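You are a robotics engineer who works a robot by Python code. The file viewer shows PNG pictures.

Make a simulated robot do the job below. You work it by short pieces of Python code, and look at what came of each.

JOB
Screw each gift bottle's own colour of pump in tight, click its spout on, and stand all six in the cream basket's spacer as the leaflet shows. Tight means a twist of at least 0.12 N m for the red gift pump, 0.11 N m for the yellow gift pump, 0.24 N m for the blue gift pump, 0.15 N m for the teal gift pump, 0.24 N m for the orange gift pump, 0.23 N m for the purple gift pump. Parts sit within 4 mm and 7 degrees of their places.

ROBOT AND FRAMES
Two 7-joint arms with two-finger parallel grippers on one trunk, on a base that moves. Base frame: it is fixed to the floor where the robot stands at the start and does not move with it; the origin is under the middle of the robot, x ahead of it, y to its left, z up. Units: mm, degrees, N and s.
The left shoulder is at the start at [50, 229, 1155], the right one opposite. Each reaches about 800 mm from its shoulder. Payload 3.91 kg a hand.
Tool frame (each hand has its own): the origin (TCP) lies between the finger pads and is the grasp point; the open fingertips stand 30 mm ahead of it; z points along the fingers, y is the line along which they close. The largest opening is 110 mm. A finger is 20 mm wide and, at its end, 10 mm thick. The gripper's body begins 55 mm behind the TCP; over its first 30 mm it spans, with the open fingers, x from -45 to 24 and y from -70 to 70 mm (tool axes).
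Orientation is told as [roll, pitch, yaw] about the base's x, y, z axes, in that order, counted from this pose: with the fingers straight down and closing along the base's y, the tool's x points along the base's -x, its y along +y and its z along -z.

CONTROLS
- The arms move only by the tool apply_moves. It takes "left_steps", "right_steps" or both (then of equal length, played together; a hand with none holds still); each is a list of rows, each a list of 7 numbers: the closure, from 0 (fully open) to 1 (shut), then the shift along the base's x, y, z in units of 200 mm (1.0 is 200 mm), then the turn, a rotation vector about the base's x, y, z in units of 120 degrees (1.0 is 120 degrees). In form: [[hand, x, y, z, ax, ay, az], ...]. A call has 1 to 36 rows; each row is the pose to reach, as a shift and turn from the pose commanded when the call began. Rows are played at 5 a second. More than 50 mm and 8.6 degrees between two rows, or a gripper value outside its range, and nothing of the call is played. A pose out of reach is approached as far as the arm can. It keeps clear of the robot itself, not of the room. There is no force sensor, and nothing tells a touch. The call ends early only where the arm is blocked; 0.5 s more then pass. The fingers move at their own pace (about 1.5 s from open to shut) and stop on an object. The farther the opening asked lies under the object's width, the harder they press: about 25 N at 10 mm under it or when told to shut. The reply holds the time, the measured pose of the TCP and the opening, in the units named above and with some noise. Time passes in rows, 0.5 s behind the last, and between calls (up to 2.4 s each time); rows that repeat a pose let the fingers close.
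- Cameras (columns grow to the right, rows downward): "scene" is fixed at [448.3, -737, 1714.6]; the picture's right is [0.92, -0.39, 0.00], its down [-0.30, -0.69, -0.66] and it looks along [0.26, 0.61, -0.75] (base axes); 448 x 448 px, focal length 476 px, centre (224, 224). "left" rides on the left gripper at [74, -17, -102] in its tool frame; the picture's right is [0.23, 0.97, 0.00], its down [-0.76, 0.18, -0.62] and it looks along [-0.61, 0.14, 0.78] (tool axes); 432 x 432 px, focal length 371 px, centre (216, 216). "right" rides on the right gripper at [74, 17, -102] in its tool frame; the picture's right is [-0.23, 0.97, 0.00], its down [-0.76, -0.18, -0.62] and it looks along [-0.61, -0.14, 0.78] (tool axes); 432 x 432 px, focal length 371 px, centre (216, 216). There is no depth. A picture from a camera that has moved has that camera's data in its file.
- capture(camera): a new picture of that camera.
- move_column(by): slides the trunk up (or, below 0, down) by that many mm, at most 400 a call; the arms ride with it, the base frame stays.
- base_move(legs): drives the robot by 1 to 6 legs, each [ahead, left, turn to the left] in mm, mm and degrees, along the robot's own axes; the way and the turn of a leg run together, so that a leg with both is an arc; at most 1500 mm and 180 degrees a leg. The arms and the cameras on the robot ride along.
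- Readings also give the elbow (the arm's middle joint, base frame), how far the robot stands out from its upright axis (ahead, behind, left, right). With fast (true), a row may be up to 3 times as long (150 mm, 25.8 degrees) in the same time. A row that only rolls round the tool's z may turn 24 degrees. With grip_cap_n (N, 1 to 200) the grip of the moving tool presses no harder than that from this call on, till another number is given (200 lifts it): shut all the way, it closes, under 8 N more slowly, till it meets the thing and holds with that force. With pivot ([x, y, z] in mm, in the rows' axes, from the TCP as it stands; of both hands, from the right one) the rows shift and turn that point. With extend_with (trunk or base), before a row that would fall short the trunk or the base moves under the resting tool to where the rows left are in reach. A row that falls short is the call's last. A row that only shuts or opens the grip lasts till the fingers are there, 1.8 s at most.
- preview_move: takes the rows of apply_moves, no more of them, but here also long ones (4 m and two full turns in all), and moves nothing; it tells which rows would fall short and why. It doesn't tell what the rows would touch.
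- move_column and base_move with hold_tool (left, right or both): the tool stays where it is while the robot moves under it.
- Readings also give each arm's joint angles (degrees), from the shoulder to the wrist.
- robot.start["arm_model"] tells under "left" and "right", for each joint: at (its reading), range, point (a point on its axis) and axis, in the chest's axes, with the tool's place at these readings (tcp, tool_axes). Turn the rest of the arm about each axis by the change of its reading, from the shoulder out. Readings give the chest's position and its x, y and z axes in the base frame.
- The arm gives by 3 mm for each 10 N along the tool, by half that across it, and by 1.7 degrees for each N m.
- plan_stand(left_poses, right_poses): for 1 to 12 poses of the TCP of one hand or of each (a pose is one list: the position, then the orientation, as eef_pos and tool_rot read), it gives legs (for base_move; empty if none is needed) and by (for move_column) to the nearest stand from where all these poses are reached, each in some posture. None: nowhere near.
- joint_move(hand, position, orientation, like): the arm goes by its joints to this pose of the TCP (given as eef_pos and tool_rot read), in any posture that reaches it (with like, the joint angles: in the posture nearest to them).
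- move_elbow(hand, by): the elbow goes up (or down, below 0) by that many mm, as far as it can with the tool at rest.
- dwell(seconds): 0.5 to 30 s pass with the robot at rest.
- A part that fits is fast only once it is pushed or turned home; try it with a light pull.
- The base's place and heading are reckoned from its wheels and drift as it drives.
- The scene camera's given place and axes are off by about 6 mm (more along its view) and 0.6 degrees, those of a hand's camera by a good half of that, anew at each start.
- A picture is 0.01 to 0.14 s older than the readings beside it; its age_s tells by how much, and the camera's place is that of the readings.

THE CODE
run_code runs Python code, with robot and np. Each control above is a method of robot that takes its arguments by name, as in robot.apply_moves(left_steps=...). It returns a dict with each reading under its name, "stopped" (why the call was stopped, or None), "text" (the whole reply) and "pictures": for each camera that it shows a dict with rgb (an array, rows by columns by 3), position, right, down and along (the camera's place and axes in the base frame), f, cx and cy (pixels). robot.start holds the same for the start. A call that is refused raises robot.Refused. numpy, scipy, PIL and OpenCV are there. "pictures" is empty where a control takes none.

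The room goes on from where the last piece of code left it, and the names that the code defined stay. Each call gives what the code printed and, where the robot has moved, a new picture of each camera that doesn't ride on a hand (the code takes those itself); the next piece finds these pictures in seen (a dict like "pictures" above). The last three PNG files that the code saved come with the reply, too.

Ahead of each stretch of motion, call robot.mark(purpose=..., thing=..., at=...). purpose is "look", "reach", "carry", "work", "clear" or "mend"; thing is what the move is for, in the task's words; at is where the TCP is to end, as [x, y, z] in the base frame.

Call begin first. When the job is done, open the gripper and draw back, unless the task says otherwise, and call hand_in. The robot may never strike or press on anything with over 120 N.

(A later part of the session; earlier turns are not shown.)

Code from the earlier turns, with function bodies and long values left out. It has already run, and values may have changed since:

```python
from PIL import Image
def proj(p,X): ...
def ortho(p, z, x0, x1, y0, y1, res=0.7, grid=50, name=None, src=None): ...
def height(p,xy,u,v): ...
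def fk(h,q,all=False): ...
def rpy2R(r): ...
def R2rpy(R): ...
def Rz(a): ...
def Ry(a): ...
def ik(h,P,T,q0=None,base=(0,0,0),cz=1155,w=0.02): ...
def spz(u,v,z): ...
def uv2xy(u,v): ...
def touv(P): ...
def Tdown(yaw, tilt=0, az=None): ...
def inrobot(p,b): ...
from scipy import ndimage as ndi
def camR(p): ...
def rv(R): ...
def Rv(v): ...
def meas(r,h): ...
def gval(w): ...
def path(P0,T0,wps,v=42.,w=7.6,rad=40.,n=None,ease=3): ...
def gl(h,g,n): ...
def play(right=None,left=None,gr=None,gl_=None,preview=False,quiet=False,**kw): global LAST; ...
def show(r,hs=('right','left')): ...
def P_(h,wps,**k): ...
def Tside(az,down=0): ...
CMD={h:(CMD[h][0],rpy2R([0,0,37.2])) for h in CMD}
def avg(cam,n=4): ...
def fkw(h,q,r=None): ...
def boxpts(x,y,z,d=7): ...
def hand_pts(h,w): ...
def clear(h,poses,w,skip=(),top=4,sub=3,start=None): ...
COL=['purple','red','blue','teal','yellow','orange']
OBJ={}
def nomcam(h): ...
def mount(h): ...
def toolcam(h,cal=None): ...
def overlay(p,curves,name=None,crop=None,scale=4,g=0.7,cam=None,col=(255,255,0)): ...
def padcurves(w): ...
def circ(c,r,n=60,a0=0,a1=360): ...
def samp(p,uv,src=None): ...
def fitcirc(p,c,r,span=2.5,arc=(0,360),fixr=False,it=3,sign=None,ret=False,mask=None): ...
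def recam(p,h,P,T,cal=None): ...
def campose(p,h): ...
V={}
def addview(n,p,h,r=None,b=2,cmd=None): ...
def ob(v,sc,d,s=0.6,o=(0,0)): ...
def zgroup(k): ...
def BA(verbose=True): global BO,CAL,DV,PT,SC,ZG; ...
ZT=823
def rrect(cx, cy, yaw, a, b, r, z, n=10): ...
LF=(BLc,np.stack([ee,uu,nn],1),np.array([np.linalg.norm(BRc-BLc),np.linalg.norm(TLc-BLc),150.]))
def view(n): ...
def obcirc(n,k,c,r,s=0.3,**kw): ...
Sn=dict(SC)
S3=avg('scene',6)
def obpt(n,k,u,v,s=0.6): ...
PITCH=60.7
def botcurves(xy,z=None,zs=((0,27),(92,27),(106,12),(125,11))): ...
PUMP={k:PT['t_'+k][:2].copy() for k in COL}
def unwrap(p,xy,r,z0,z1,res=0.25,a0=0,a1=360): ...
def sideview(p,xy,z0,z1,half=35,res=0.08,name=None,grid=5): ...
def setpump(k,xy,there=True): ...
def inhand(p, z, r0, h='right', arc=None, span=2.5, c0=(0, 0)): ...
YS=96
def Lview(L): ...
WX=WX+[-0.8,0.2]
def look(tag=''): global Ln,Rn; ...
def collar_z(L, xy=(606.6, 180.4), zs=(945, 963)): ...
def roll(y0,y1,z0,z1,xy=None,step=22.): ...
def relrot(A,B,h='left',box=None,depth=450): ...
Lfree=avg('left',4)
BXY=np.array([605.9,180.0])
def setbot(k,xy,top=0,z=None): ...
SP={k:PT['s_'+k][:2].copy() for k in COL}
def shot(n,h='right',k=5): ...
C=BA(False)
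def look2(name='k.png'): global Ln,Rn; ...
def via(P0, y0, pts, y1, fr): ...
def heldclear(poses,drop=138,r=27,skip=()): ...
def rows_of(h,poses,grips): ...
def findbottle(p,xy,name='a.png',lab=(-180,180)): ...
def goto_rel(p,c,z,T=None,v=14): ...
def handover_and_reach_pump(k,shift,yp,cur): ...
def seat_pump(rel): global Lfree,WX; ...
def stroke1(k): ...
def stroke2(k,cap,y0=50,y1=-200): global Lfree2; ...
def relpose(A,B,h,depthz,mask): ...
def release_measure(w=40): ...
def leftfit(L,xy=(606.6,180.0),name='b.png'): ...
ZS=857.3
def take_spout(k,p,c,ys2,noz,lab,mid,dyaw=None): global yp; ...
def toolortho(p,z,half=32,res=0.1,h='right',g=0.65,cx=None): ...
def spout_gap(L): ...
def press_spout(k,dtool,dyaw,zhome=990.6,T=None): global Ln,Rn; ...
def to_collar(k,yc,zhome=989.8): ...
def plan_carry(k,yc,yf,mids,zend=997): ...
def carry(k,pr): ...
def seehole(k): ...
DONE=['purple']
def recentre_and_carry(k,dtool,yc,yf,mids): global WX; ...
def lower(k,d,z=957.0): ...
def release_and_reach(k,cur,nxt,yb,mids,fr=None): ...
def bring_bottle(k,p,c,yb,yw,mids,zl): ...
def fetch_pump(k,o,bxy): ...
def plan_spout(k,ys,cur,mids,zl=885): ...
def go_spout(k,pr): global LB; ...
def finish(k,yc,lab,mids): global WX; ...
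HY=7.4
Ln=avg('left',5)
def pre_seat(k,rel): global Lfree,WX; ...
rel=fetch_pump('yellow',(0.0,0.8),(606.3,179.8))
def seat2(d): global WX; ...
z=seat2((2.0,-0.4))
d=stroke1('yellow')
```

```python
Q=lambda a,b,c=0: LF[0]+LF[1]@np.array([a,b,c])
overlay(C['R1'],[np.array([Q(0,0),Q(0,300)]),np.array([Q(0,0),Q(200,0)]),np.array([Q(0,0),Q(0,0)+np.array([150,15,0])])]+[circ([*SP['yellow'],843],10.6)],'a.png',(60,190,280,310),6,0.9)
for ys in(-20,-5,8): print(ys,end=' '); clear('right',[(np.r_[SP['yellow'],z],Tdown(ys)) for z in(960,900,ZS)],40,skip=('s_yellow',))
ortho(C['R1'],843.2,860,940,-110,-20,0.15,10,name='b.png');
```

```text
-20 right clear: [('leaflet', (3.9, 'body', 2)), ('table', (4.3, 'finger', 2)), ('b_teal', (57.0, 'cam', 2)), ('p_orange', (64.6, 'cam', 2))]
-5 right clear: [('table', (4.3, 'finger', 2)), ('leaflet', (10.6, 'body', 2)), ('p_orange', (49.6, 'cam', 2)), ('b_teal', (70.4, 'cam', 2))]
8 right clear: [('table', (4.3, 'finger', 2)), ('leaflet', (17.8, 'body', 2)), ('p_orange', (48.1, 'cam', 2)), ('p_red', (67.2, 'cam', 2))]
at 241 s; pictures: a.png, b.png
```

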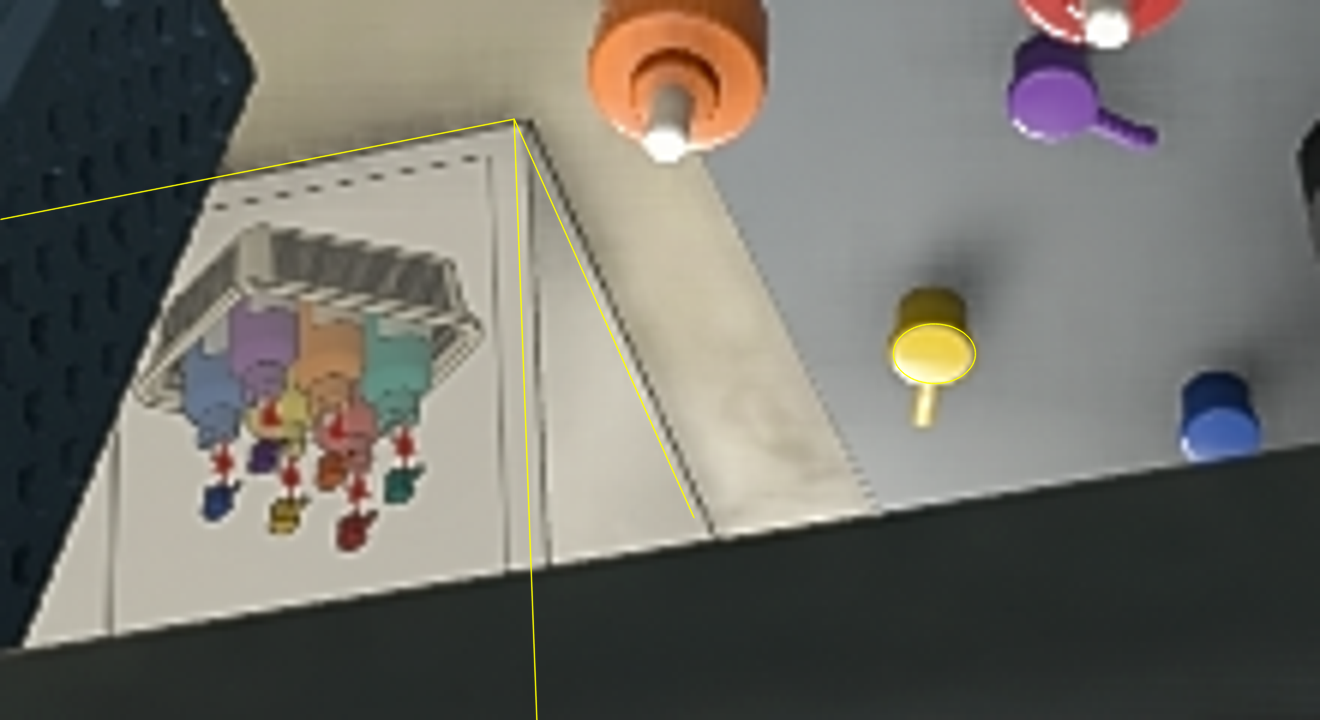

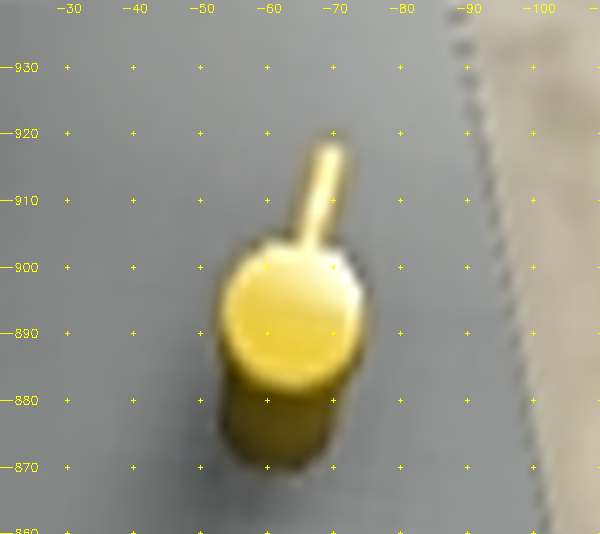

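```python
LF=(LF[0]+np.array([0,3,0]),LF[1],LF[2])
q=avg('scene',3); Sn['rgb']=q['rgb']; Sn['f32']=q['f32']
def boxedges(x,y,z):
    E=[]
    for a in x:
        for b in y: E.append(np.array([[a,b,z[0]],[a,b,z[1]]]))
    for c in z: E.append(np.array([[x[0],y[0],c],[x[1],y[0],c],[x[1],y[1],c],[x[0],y[1],c],[x[0],y[0],c]]))
    return E
Sx=dict(SC); Sx['rgb']=S3['rgb']; Pq,Tq=V['R9'][2:4]
E=boxedges((-45,24),(-70,70),(-85,-55))+boxedges((-50,45),(-70,70),(-135,-85))+boxedges((45,100),(-11,45),(-140,-85))
overlay(Sx,[e@Tq.T+Pq for e in E],'a.png',(215,175,335,315),7,0.7)
pr=plan_spout('yellow',7,-200,[(760,50,1020)])
```

```text
31
right clear: [('table', (4.3, 'finger', 29)), ('leaflet', (12.9, 'body', 25)), ('b_teal', (39.4, 'finger', 10)), ('p_orange', (48.1, 'cam', 29)), ('p_teal', (51.7, 'finger', 0))]
every row is in reach
at 241 s; pictures: scene, a.png
```

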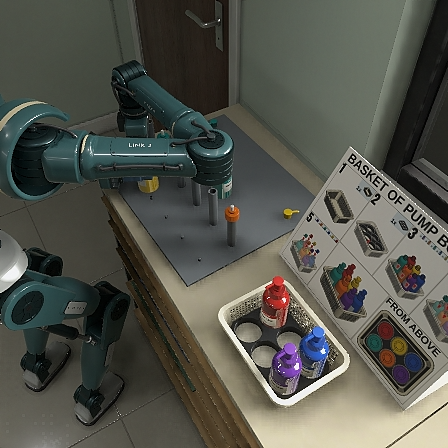

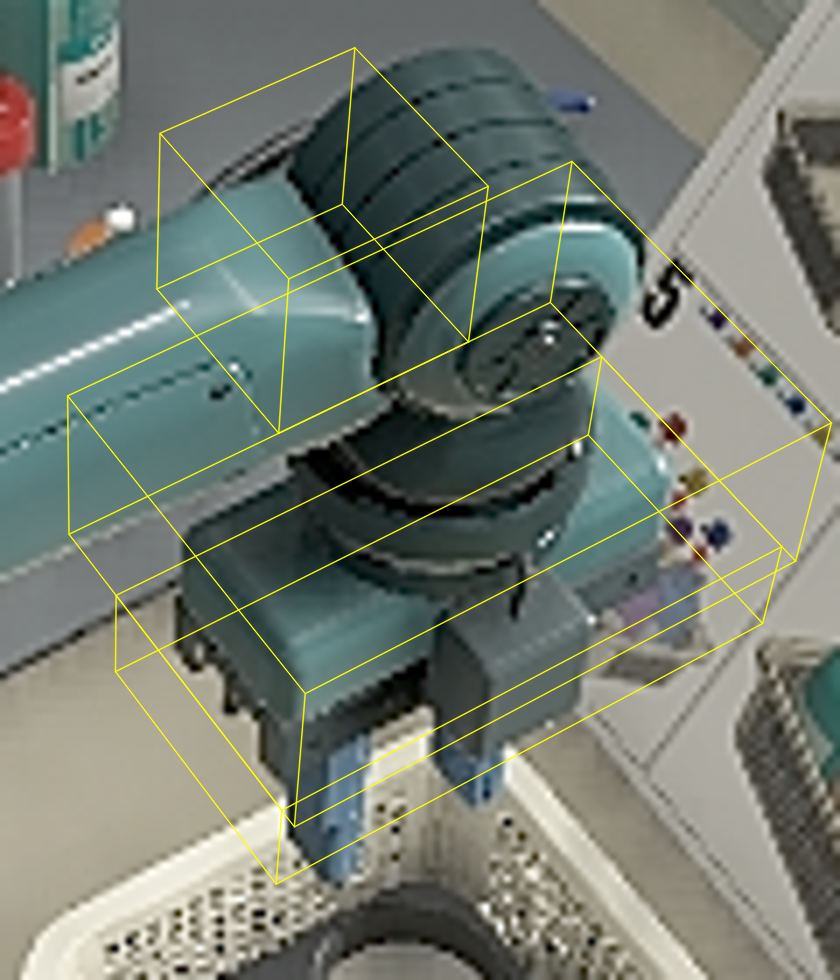

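```python
p,c=go_spout('yellow',pr)
```

```text
spring-back: right reading 0.4 right camera reading 0.61 q7 0.2 | left reading -0.6 left camera reading -0.59 left picture (-0.421, 0.06, 72) collar 951.15
["right joints allow a turn about the tool's z of: [320.0, -10.0]"]
t=248.7 right pos [891.7 -62.  885.1] rot [0.0, 0.3, 7.0] w 40.3 dP [-0.94  1.02  0.1 ] dR [-0.04  0.3   0.  ] q [71.5, 78.3, -82.3, 71.1, -90.1, 79.2, -157.3] elbow [629.4, -190.3, 1132.5] chestz 1155.8
spout [890.67 -63.68 843.2 ] 10.47 78 rel [ -1.01  -1.48 -41.3 ]
collar edges -15.25 16.55 centre [605.24 180.26]
at 249 s; pictures: scene, a.png, b.png
```

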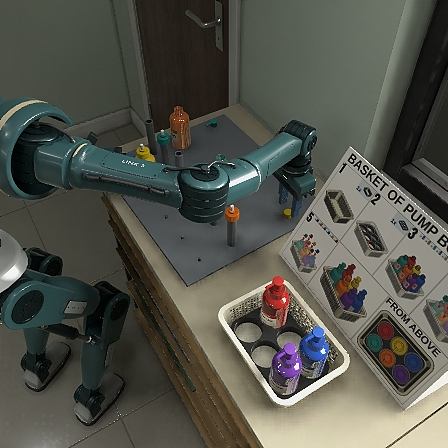

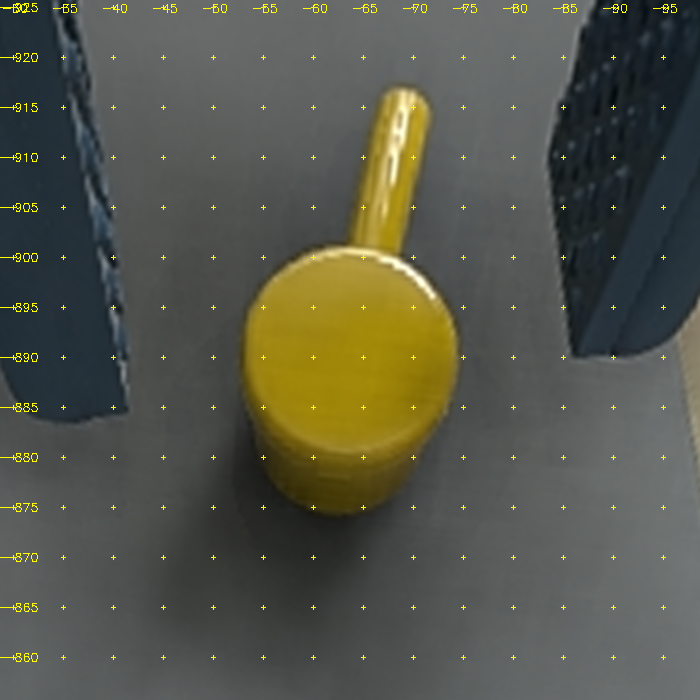

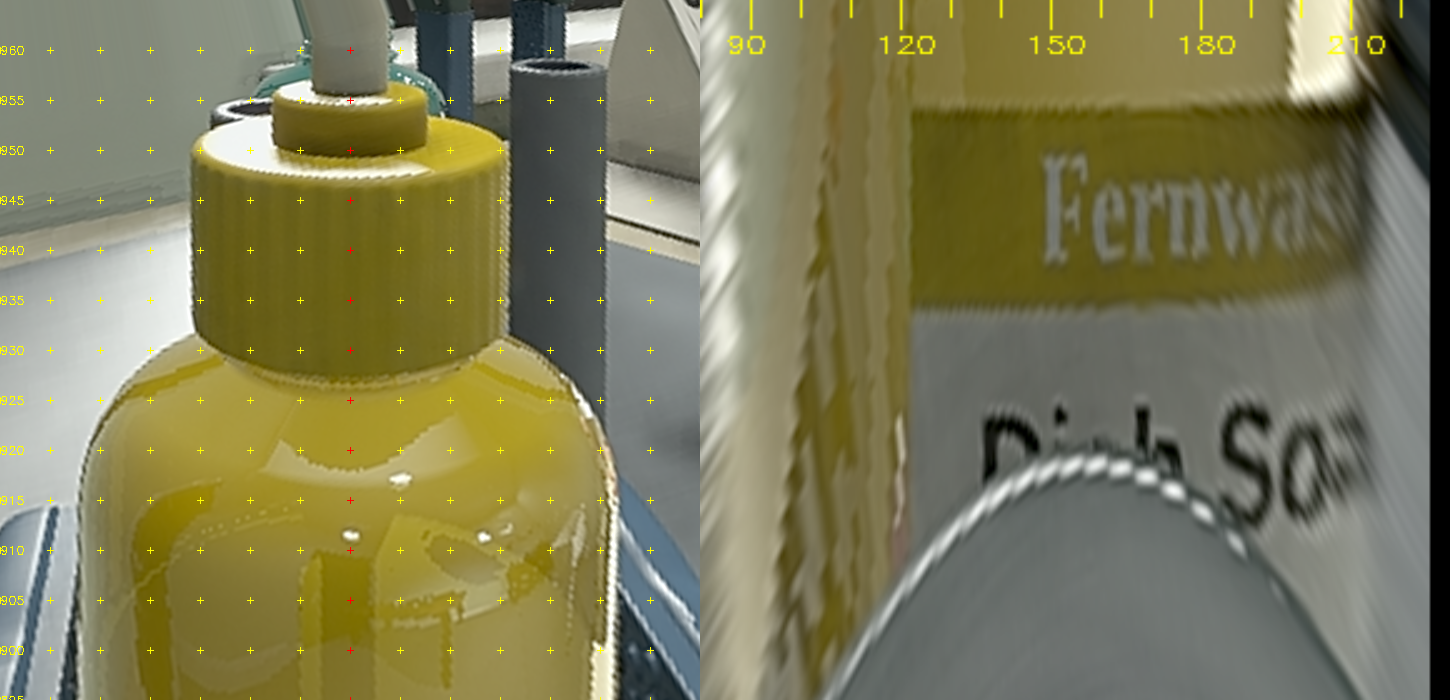

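```python
o=take_spout('yellow',p,c,7,-9,183.5,[(870,-35,1000),(750,60,1028)])
```

```text
before close (array([ 0.99, -0.02]), 10.3, 77)
width 18.6
closed (array([0.38, 0.42]), 9.87, 84)
right clear: [('leaflet', (15.2, 'body', 0)), ('table', (44.8, 'finger', 0)), ('b_teal', (46.8, 'finger', 11)), ('p_orange', (62.9, 'cam', 0))]
26 yaw -160.5
every row is in reach
["right joints allow a turn about the tool's z of: [80.0, -260.0]"]
t=256.5 right pos [ 604.   179.9 1004.1] rot [0.1, -0.2, -160.5] w 18.6 dP [-0.63 -0.59 -0.9 ] dR [-0.16  0.16  0.  ] q [85.1, 61.1, -76.4, 131.5, -85.5, 98.7, 88.2] elbow [676.3, -107.6, 1150.0] chestz 1157.6
at 257 s; pictures: scene, a.png
```

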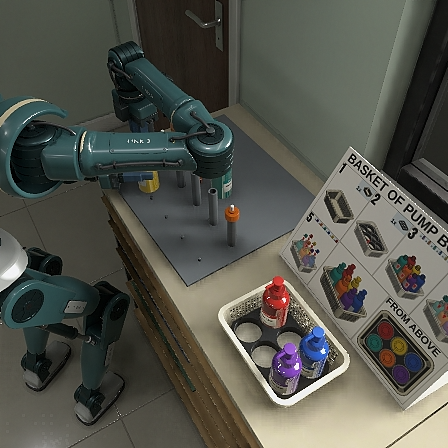

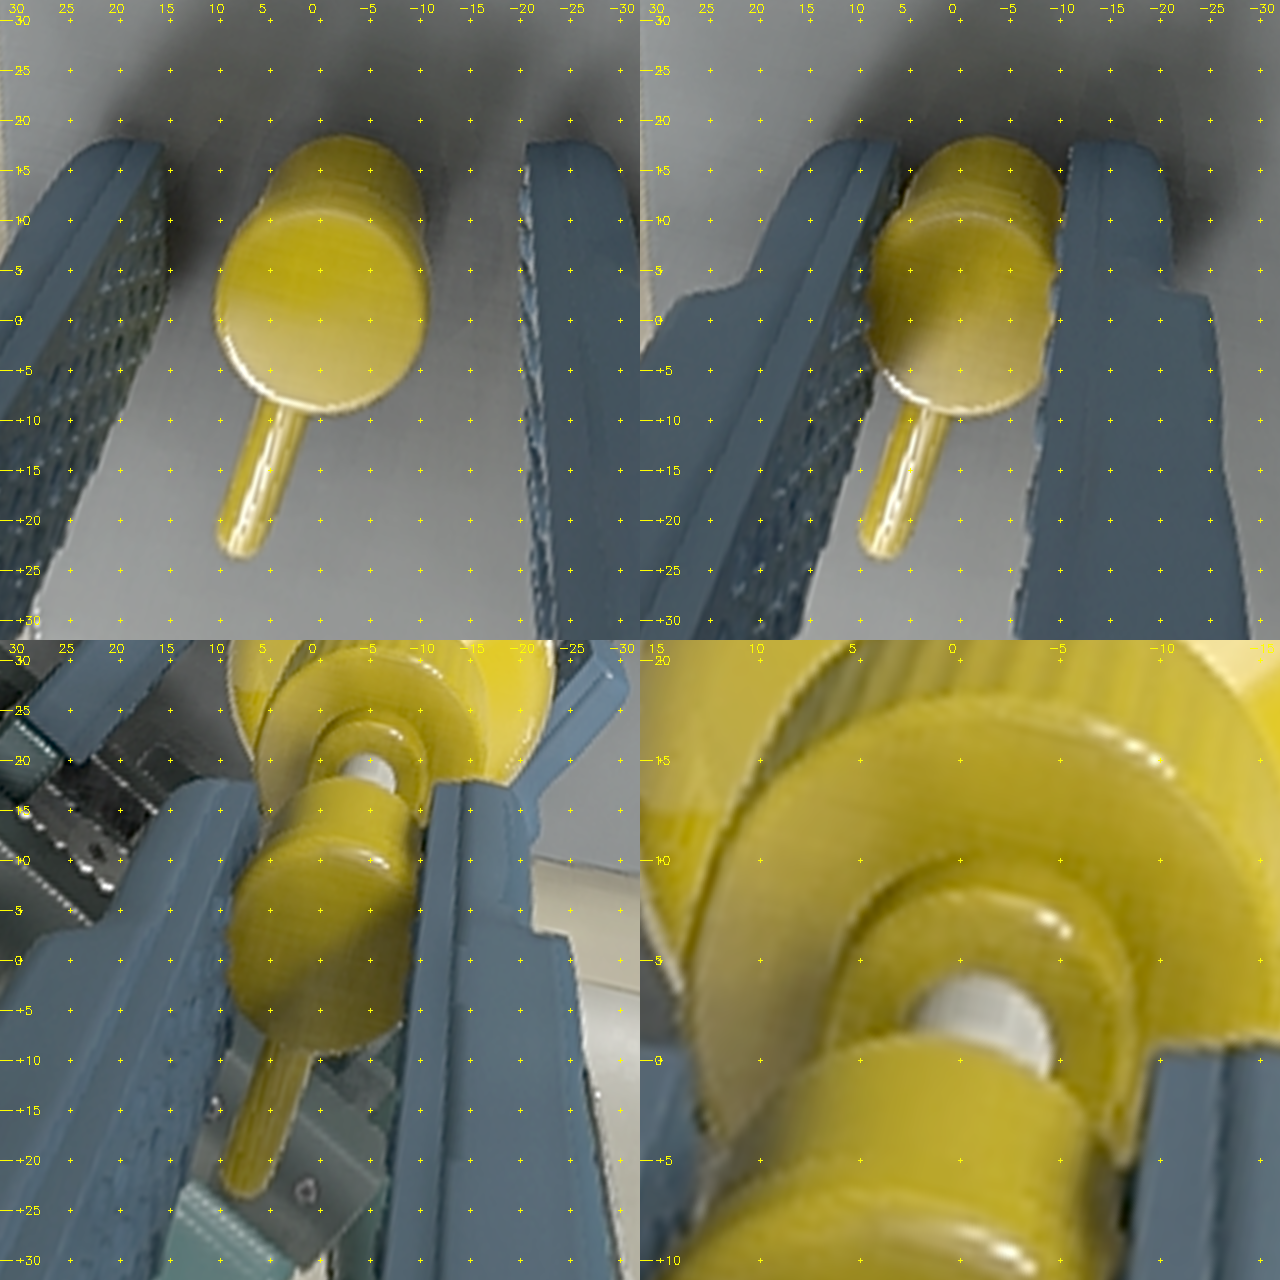

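```python
press_spout('yellow',(-0.7,0.55),2.0,zhome=989.6)
```

```text
["right joints allow a turn about the tool's z of: [80.0, -250.0]"]
t=258.1 right pos [603.8 180.1 987.9] rot [0.2, 0.0, -158.5] w 18.6 dP [-0.36  0.36  4.8 ] dR [-0.19 -0.07 -0.  ] q [82.8, 61.3, -77.5, 131.9, -88.6, 97.1, 85.8] elbow [674.5, -107.7, 1139.5] chestz 1158.5
["right joints allow a turn about the tool's z of: [80.0, -250.0]"]
t=259.2 right pos [604.6 180.6 990.2] rot [0.1, -0.2, -158.4] w 18.6 dP [ 0.44  0.86 -1.9 ] dR [-0.17  0.15  0.1 ] q [82.9, 61.3, -77.3, 131.7, -88.0, 97.4, 85.7] elbow [674.5, -107.7, 1139.5] chestz 1158.0
pressed z 987.9 pulled z 990.2
at 259 s; pictures: scene, k.png
```

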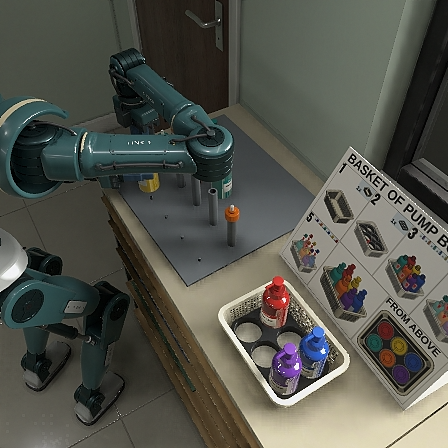

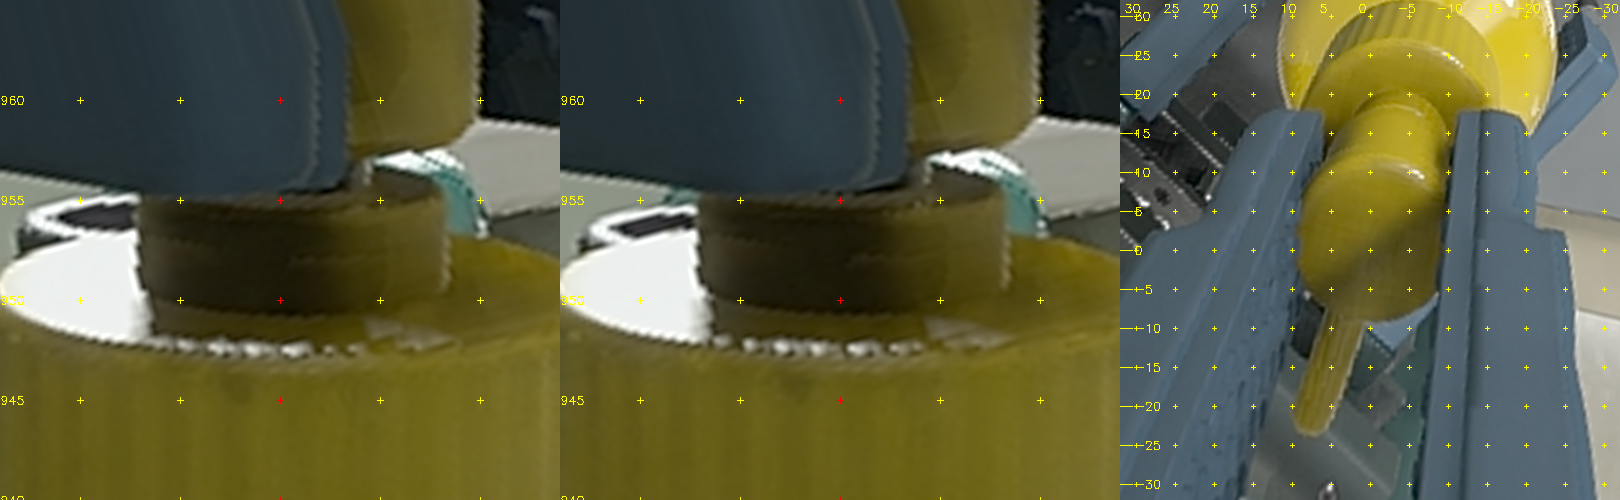

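```python
HC=np.array([702.0,-377.2]); HOLE={k:HC+(Rz(HY)@[a*PITCH/2,b*PITCH,0])[:2] for k,(a,b) in dict(red=(1,1),yellow=(1,0),blue=(1,-1),teal=(-1,1),orange=(-1,0),purple=(-1,-1)).items()}
def plan_carry(k,yc,yf,mids,zend=997):
    H=HOLE[k]; P0,T0=CMD['right']
    pts=[(*WX,1012),(WX[0]+3,WX[1]-5,mids[0][2])]+mids+[(*H,mids[-1][2]),(*H,1085),(*H,zend)]
    fr=[0,0.1]+list(np.linspace(0.1,1,len(mids)+2)[1:])+[1,1]
    pr=path(P0,T0,via(P0,yc,pts,yf,fr),rad=36,v=40,ease=4); print(len(pr))
    m=heldclear(pr,skip=('b_'+k,)); clear('right',pr,32,skip=('b_'+k,)); r_=play(right=pr,preview=True); assert 'every row is in reach' in r_['text'] and m>5
    return pr
def heldclear(poses,drop=138,r=27,skip=()):
    out={}
    for i in range(1,len(poses)):
        for f in(0.25,.5,.75,1):
            P=poses[i-1][0]*(1-f)+poses[i][0]*f; zb=P[2]-drop
            for n,cyls in OBJ.items():
                if n in skip: continue
                for (x,y,r_,z0,z1) in cyls:
                    a=np.hypot(P[0]-x,P[1]-y)-r_-r; b=zb-z1; d=max(a,b) if (a<0 and b<0) else np.hypot(max(a,0),max(b,0))
                    if n not in out or d<out[n][0]: out[n]=(round(float(d),1),i)
    s=sorted(out.items(),key=lambda t:t[1][0]); print('load clear:',s[:4]); return s[0][1][0]
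def addnozzle(k):
    c=np.array(OBJ['b_'+k][0][:2]); OBJ['n_'+k]=[(*(c+Rz(HY+180)[:2,0]*s),3,962,972) for s in(12,17,22,26.5)]
for k in DONE: addnozzle(k)
p,d=finish('yellow',-176,183.5,[(640,-40,1090),(700,-230,1135)]); print(d)
```

```text
spout top in hand (array([1.92, 0.11]), 10.65, 67)
final yaw -172.1
24
load clear: [('b_blue', (7.0, 20)), ('b_red', (7.5, 23)), ('lefthand', (11.3, 3)), ('basket', (17.5, 21))]
right clear: [('b_blue', (21.4, 'finger', 23)), ('b_red', (21.8, 'finger', 23)), ('n_blue', (32.0, 'finger', 23)), ('n_red', (32.5, 'finger', 23))]
every row is in reach
["left joints allow a turn about the tool's z of: [130.0, -110.0]", "right joints allow a turn about the tool's z of: [260.0, -150.0]"]
t=267.7 right pos [ 731.4 -373.   994.1] rot [0.2, 0.0, -172.2] w 30.9 dP [-0.7   0.29 -2.9 ] dR [-0.2  -0.03 -0.1 ] q [62.9, 122.7, -80.4, 74.5, -72.5, 80.8, -19.0] elbow [441.1, -293.8, 1225.5] chestz 1155.6
t=267.7 left pos [597.2 183.8 896.1] rot [-17.0, 89.8, 141.2] w 80.5 dP [-0.33  0.55  1.1 ] dR [0.13 0.16 0.2 ] q [40.3, 7.6, -95.1, 100.5, -51.6, -36.6, -88.6] elbow [253.4, 504.5, 915.8] chestz 1155.6
teal [-1.12 -0.43] 27.12 56
orange [ 0.69 -0.45] 26.79 35
own [ 0.04 -0.39] 90 rel [ 0.99 -0.29]
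foot rel [ 1.56 -0.82] 89 P [ 731.15 -373.39  995.26]
[-0.57  0.54]
at 268 s; pictures: scene, a.png, r.png
```

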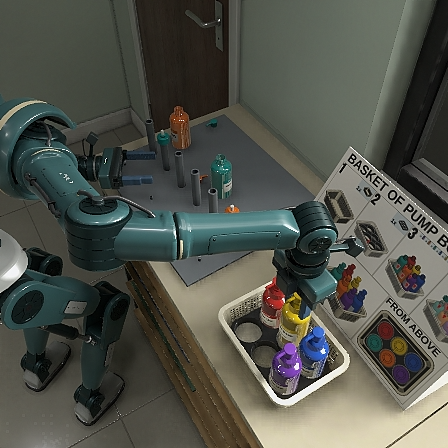

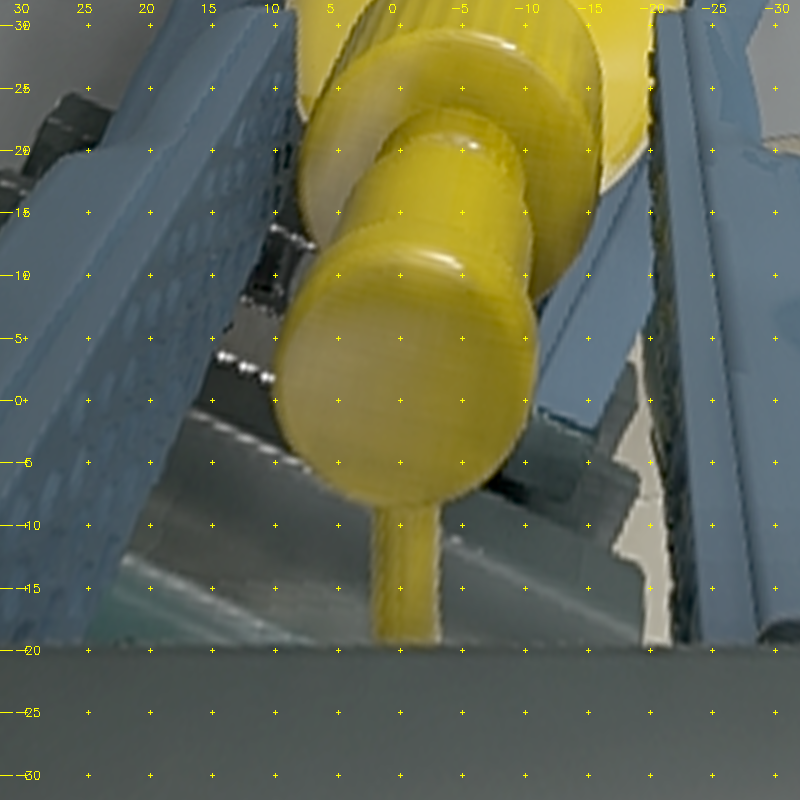

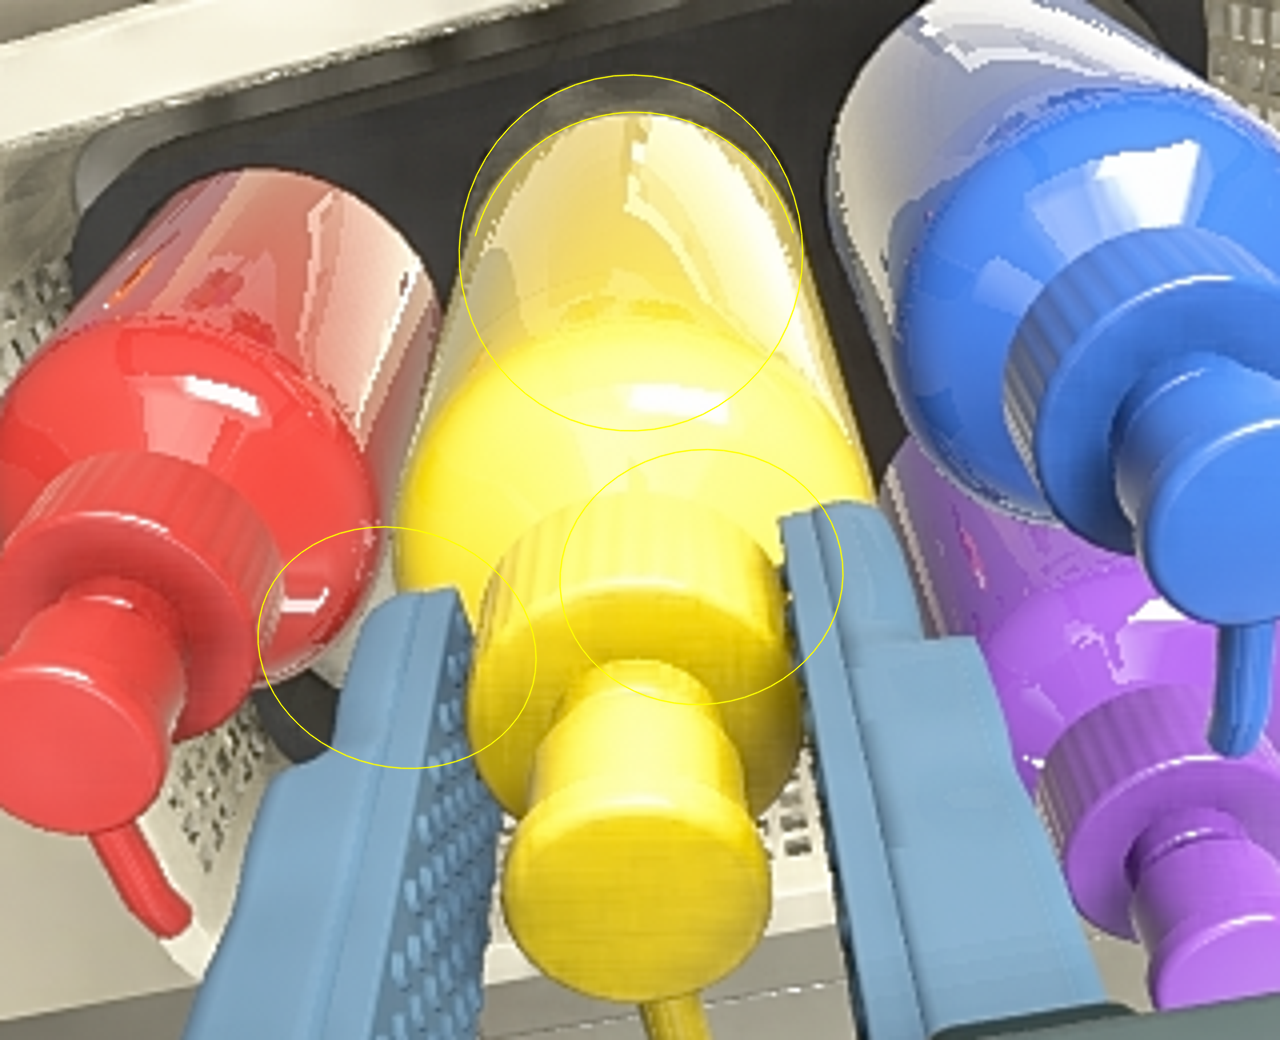

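```python
p=lower('yellow',(-0.5,0.5),z=957.3)
```

```text
["right joints allow a turn about the tool's z of: [260.0, -150.0]"]
t=269.6 right pos [ 732.5 -372.9  957.8] rot [0.2, 0.0, -172.2] w 30.9 dP [ 0.9  -0.11  0.5 ] dR [-0.2  -0.03 -0.1 ] q [66.2, 121.0, -87.4, 74.7, -73.3, 76.0, -18.7] elbow [447.0, -297.6, 1213.1] chestz 1155.9
cam z [ 0.1  -0.6  -1.86]
at 270 s; pictures: scene, r.png
```

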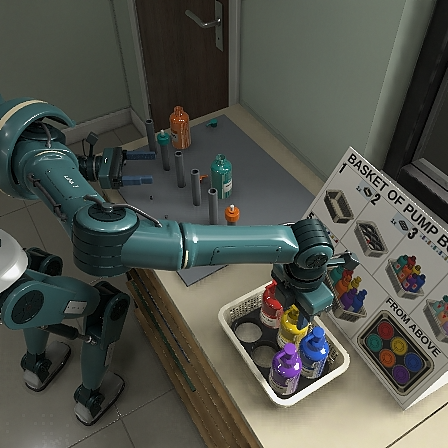

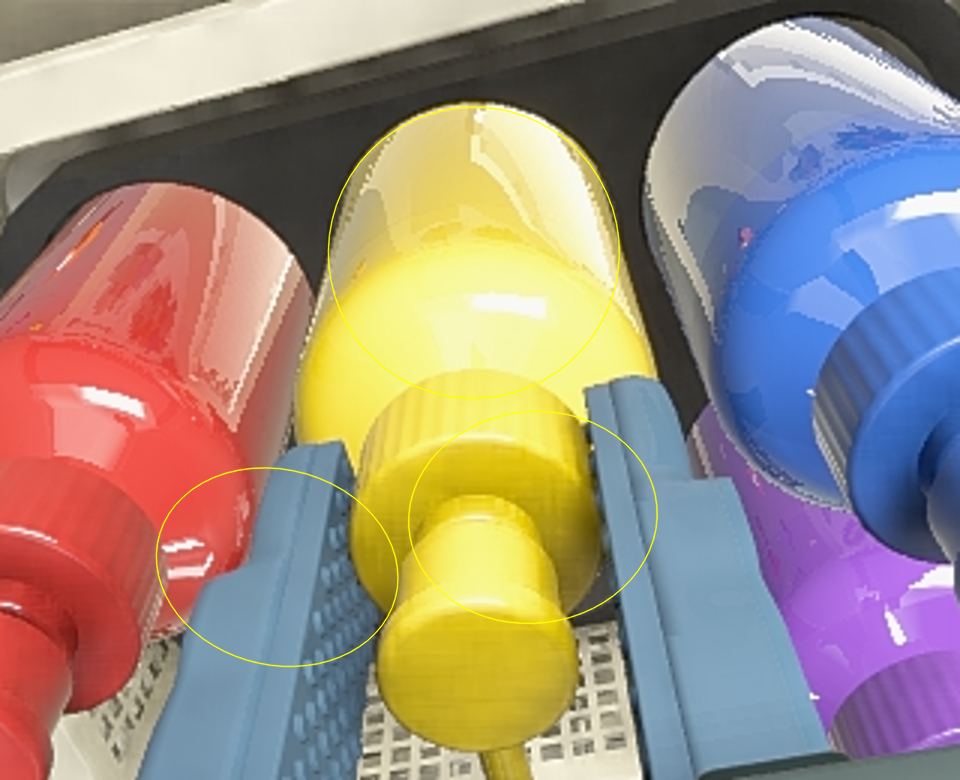

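```python
p,c=release_and_reach('yellow',-172.1,'teal',-188,[(745,-160,1045)]); addnozzle('yellow')
```

```text
17
right clear: [('b_red', (31.9, 'finger', 0)), ('b_yellow', (31.9, 'finger', 0)), ('n_red', (39.3, 'finger', 0)), ('p_blue', (50.0, 'finger', 14))]
every row is in reach
spout top before/after letting go (array([2.28, 1.11]), 11.36, 66) (array([2.96, 1.41]), 11.22, 62)
["right joints allow a turn about the tool's z of: [100.0, -240.0]"]
t=274.4 right pos [774.3  81.3 993.8] rot [-0.2, -0.2, 172.2] w 41.6 dP [1.5 0.5 1.8] dR [0.23 0.17 0.2 ] q [56.9, 73.2, -45.3, 106.0, -95.3, 104.6, 73.4] elbow [636.5, -177.5, 1107.5] chestz 1153.2
neck [773.14  81.33 947.5 ] 11.07 72
rel [-0.26  0.17]
at 274 s; pictures: scene, a.png
```

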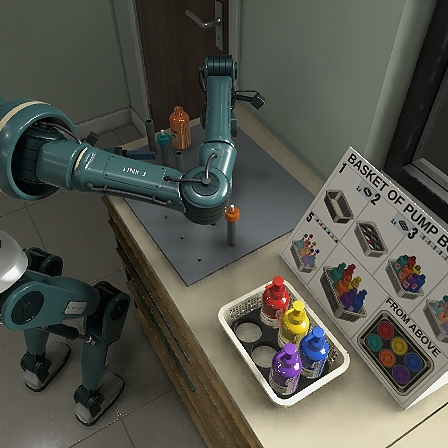

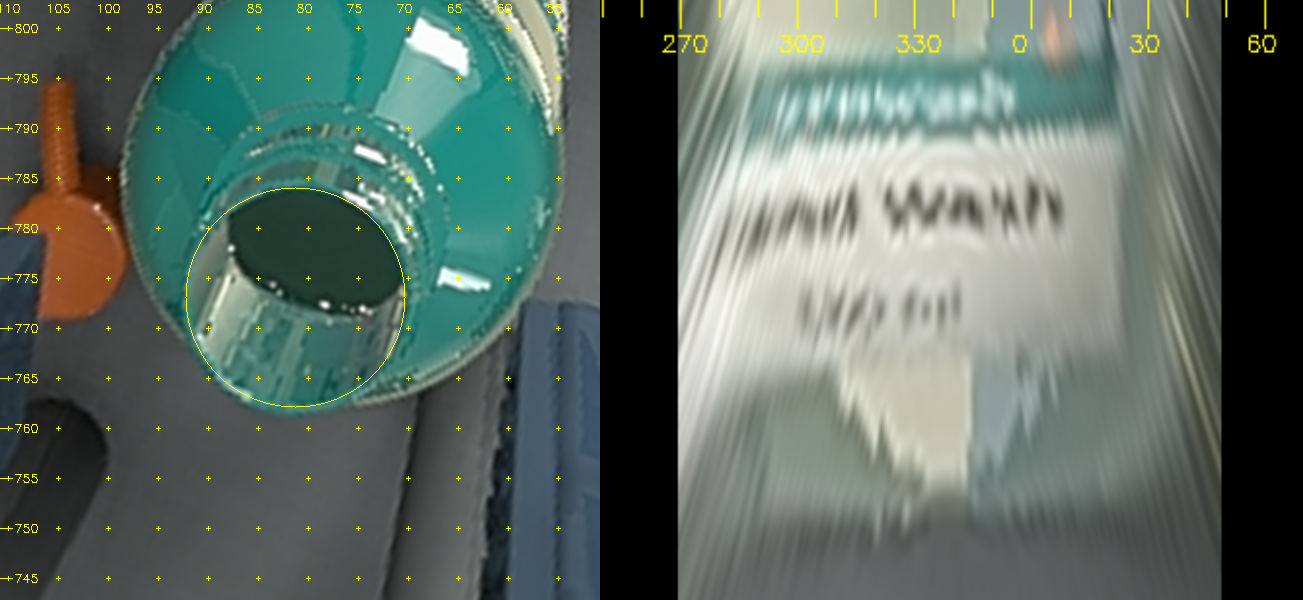

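```python
def setpump(k,xy,there=True): OBJ['p_'+k]=[(*xy,10.6,ZT,ZT+113)]+([(*xy,16,ZT+99,ZT+117),(*xy,5,ZT+115,ZT+134)] if there else [])
sideview(Lview(avg('left',3)),PUMP['purple'],915,950,20,0.08,'b.png')
for k in COL: setpump(k,PUMP[k],k in('teal','orange'))
bring_bottle('teal',p,c,-188,23,[],1098)
```

```text
neck in hand (array([0.53, 0.16]), 11.24, 72) 23.5
32
load clear: [('lefthand', (12.7, 30)), ('p_purple', (24.0, 12)), ('p_blue', (25.6, 10)), ('p_teal', (36.8, 20))]
right clear: [('lefthand', (31.0, 'finger', 31)), ('p_blue', (50.9, 'finger', 0)), ('p_purple', (52.6, 'finger', 31)), ('p_teal', (52.8, 'finger', 31))]
every row is in reach
["right joints allow a turn about the tool's z of: [260.0, -70.0]"]
t=283.0 right pos [605.7 179.7 962.4] rot [0.0, -0.1, 22.9] w 23.5 dP [-0.96 -0.22 -0.5 ] dR [ 0.04 -0.09 -0.1 ] q [82.0, 62.0, -81.6, 132.0, -92.0, 93.5, -96.2] elbow [674.4, -113.1, 1135.9] chestz 1154.8
neck in hand (array([ 0.69, -0.26]), 11.09, 74)
at 283 s; pictures: scene, b.png, a.png
```

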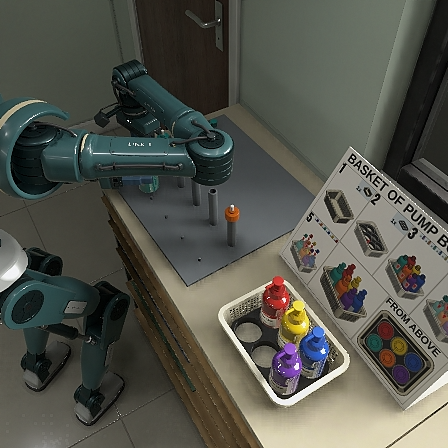

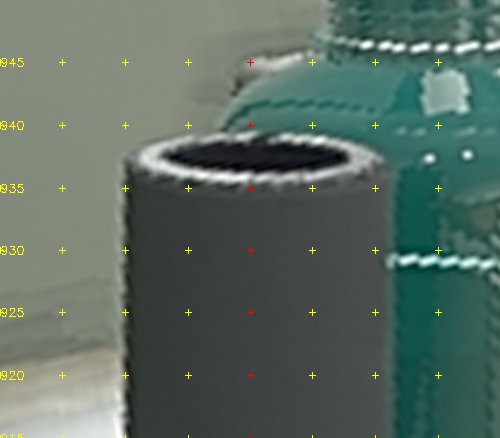

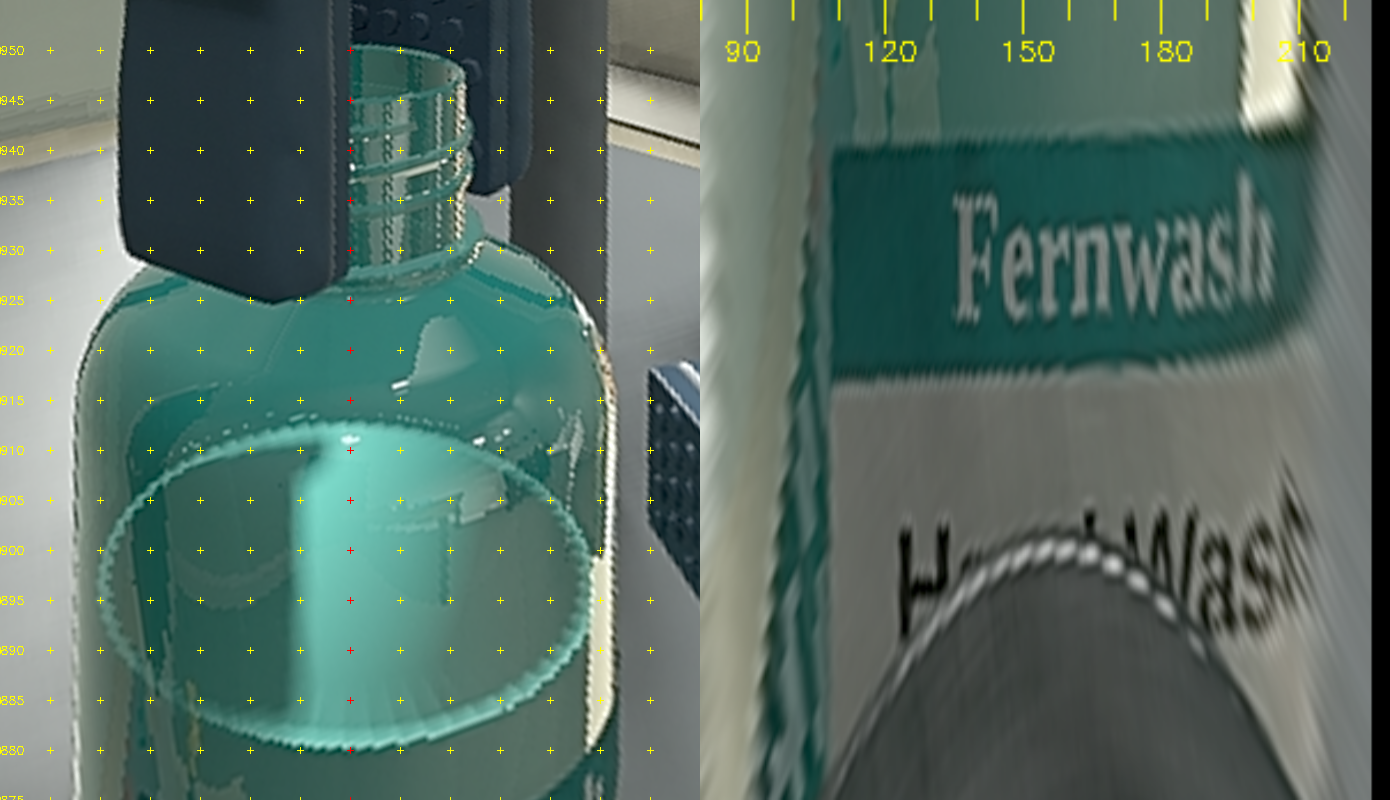

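```python
o=handover_and_reach_pump('teal',0.2*Rz(-120)[:,0],70,23)
```

```text
right clear: [('lefthand', (16.8, 'finger', 9)), ('p_purple', (47.3, 'finger', 9)), ('p_yellow', (48.3, 'finger', 9)), ('b_orange', (69.6, 'finger', 9))]
["left joints allow a turn about the tool's z of: [130.0, -110.0]", "right joints allow a turn about the tool's z of: [320.0, -10.0]"]
t=287.1 right pos [672.5 225.1 953.7] rot [0.0, 0.1, 69.8] w 45.5 dP [ 0.1  -1.62  0.7 ] dR [-0.09  0.03 -0.2 ] q [81.2, 54.5, -81.5, 113.9, -94.0, 93.2, -153.9] elbow [684.3, -74.3, 1128.5] chestz 1153.9
t=287.1 left pos [597.1 184.3 896. ] rot [-29.6, 89.8, 128.3] w 52.2 dP [-0.43  1.05  1.  ] dR [ 0.16  0.12 -0.1 ] q [39.8, 7.7, -94.7, 100.4, -51.8, -36.3, -88.9] elbow [253.0, 501.0, 915.3] chestz 1153.9
collar in hand (array([-0.13,  1.57]), 15.25, 72) (array([-0.5,  1.3]), 3.25, 69)
at 287 s; pictures: scene, r.png
```

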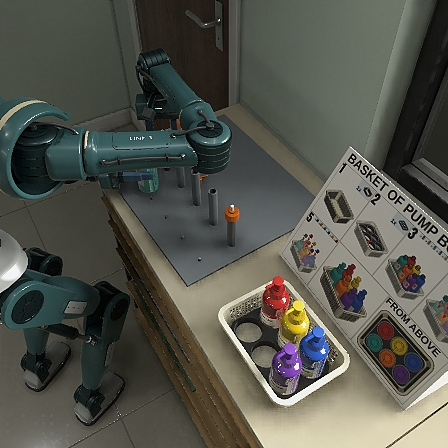

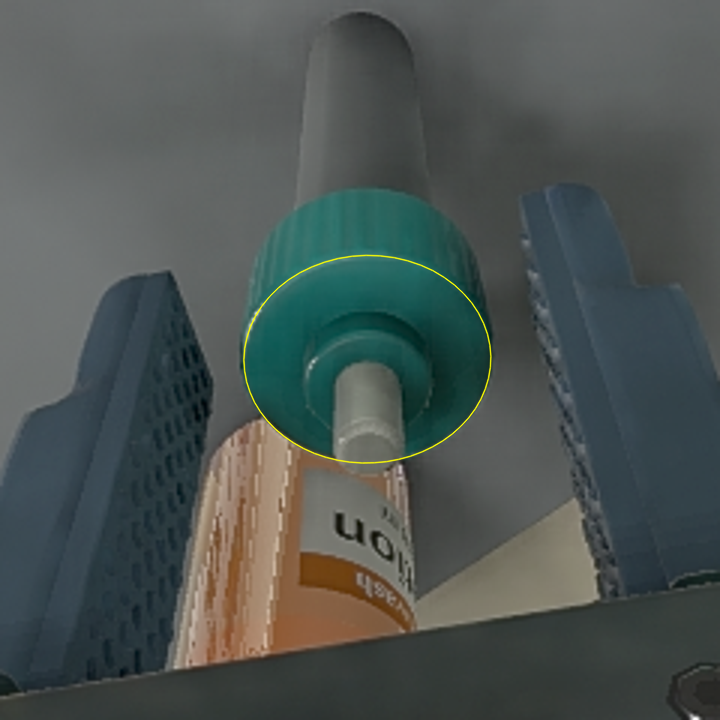

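```python
rel=fetch_pump('teal',(0.0,1.55),(605.7,180.2)); assert np.linalg.norm(rel[0])<4
pre_seat('teal',(0.4*rel[0]+np.array([0.4,0]),))
```

```text
right clear: [('p_yellow', (87.9, 'finger', 0)), ('p_purple', (88.5, 'finger', 0)), ('lefthand', (101.9, 'finger', 0)), ('b_orange', (103.0, 'finger', 0))]
["right joints allow a turn about the tool's z of: [340.0, 0.0]"]
t=290.4 right pos [ 604.5  180.3 1086.5] rot [0.0, 0.2, 96.1] w 31.2 dP [-1.2  0.1 -1.5] dR [-0.2  -0.02  0.1 ] q [98.8, 58.8, -73.5, 126.8, -71.4, 106.3, -167.7] elbow [677.3, -98.9, 1188.3] chestz 1154.2
collar in hand (array([0.5 , 0.41]), 15.4, 59)
shoulder [0.75 1.79] 26.77 73 neck [0.6  1.35] 11.25 77
["right joints allow a turn about the tool's z of: [340.0, 0.0]"]
t=292.0 right pos [606.  181.8 981.3] rot [0.1, 0.1, 96.1] w 31.2 dP [ 0.    0.88 -0.7 ] dR [-0.11  0.09  0.1 ] q [86.0, 61.8, -81.8, 131.8, -88.4, 94.8, -168.9] elbow [673.1, -112.4, 1144.9] chestz 1153.8
collar [0.56 0.45] bottle edges -27.15 26.8 bottle minus pump in tool y -0.63 WX [606.   180.92]
at 292 s; pictures: scene, r.png, a.png
```

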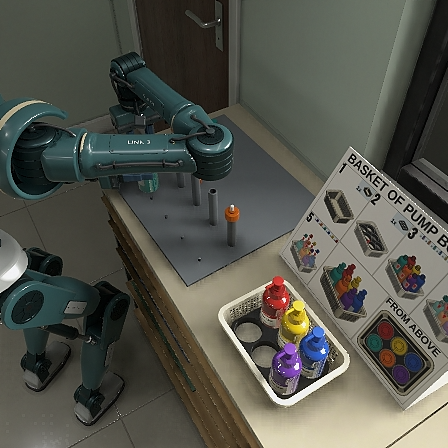

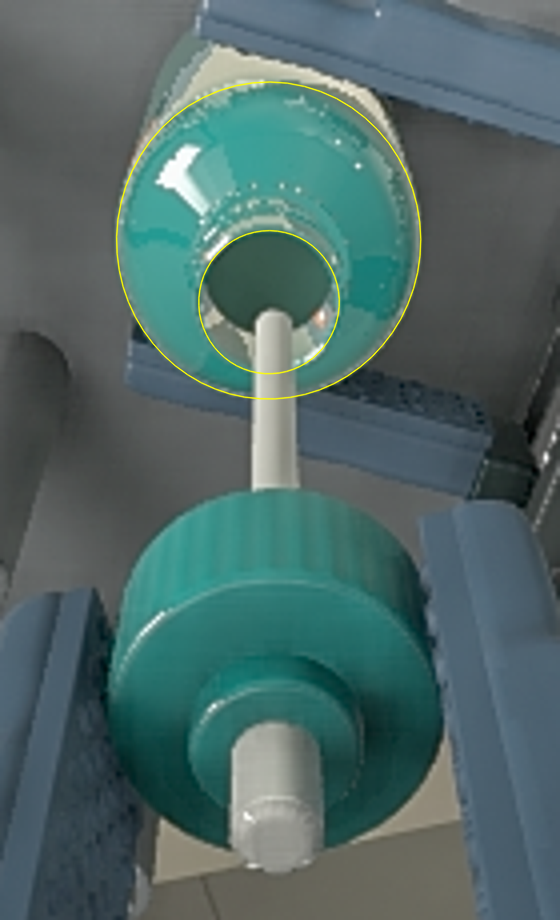

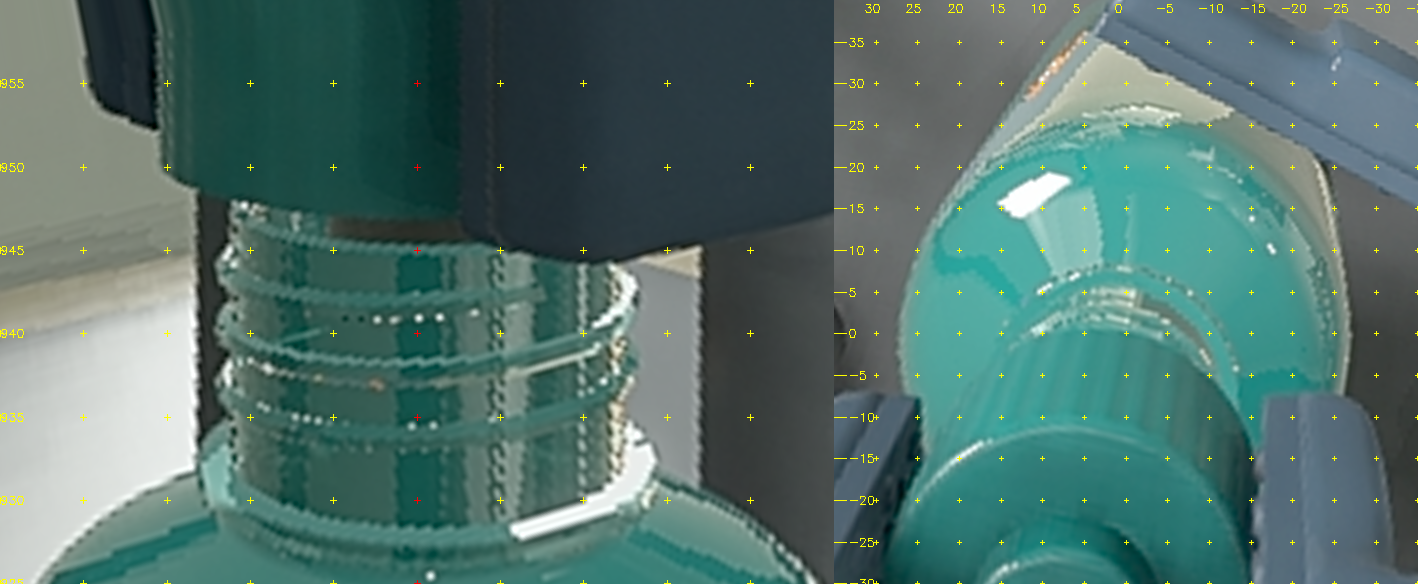

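```python
z=seat2((0.65,-0.75)); assert 955.5<z<958
d=stroke1('teal'); assert d>3.0
stroke2('teal',15)
```

```text
cam pose [605.78 179.47 970.47] [ 0.13 -0.   95.97] inhand (array([0.62, 0.4 ]), 15.47, 60) (array([1.12, 0.56]), 3.98, 80)
collar 956.8
stroke 1: collar 956.8 -> 953.35 left yaw (0.101, 0.032, 67) right lag 0.1
["right joints allow a turn about the tool's z of: [40.0, -290.0]"]
t=304.7 right pos [606.1 179.8 959.8] rot [0.3, 0.1, 160.6] w 31.3 dP [-0.55 -0.37 -1.14] dR [-0.32  0.01  0.6 ] q [82.3, 62.1, -82.1, 131.9, -91.9, 93.4, 126.0] elbow [676.1, -113.4, 1135.2] chestz 1153.8
cam pose [605.16 180.74 960.14] [  0.19   0.16 160.47] inhand (array([-3.03, -0.26]), 15.76, 64) (array([-2.87,  0.04]), 4.19, 72)
stroke 2: collar 951.05 left yaw (camera) (-0.573, 0.052, 73) right lag 0.7 left reading -0.7
at 305 s; pictures: scene, k.png
```

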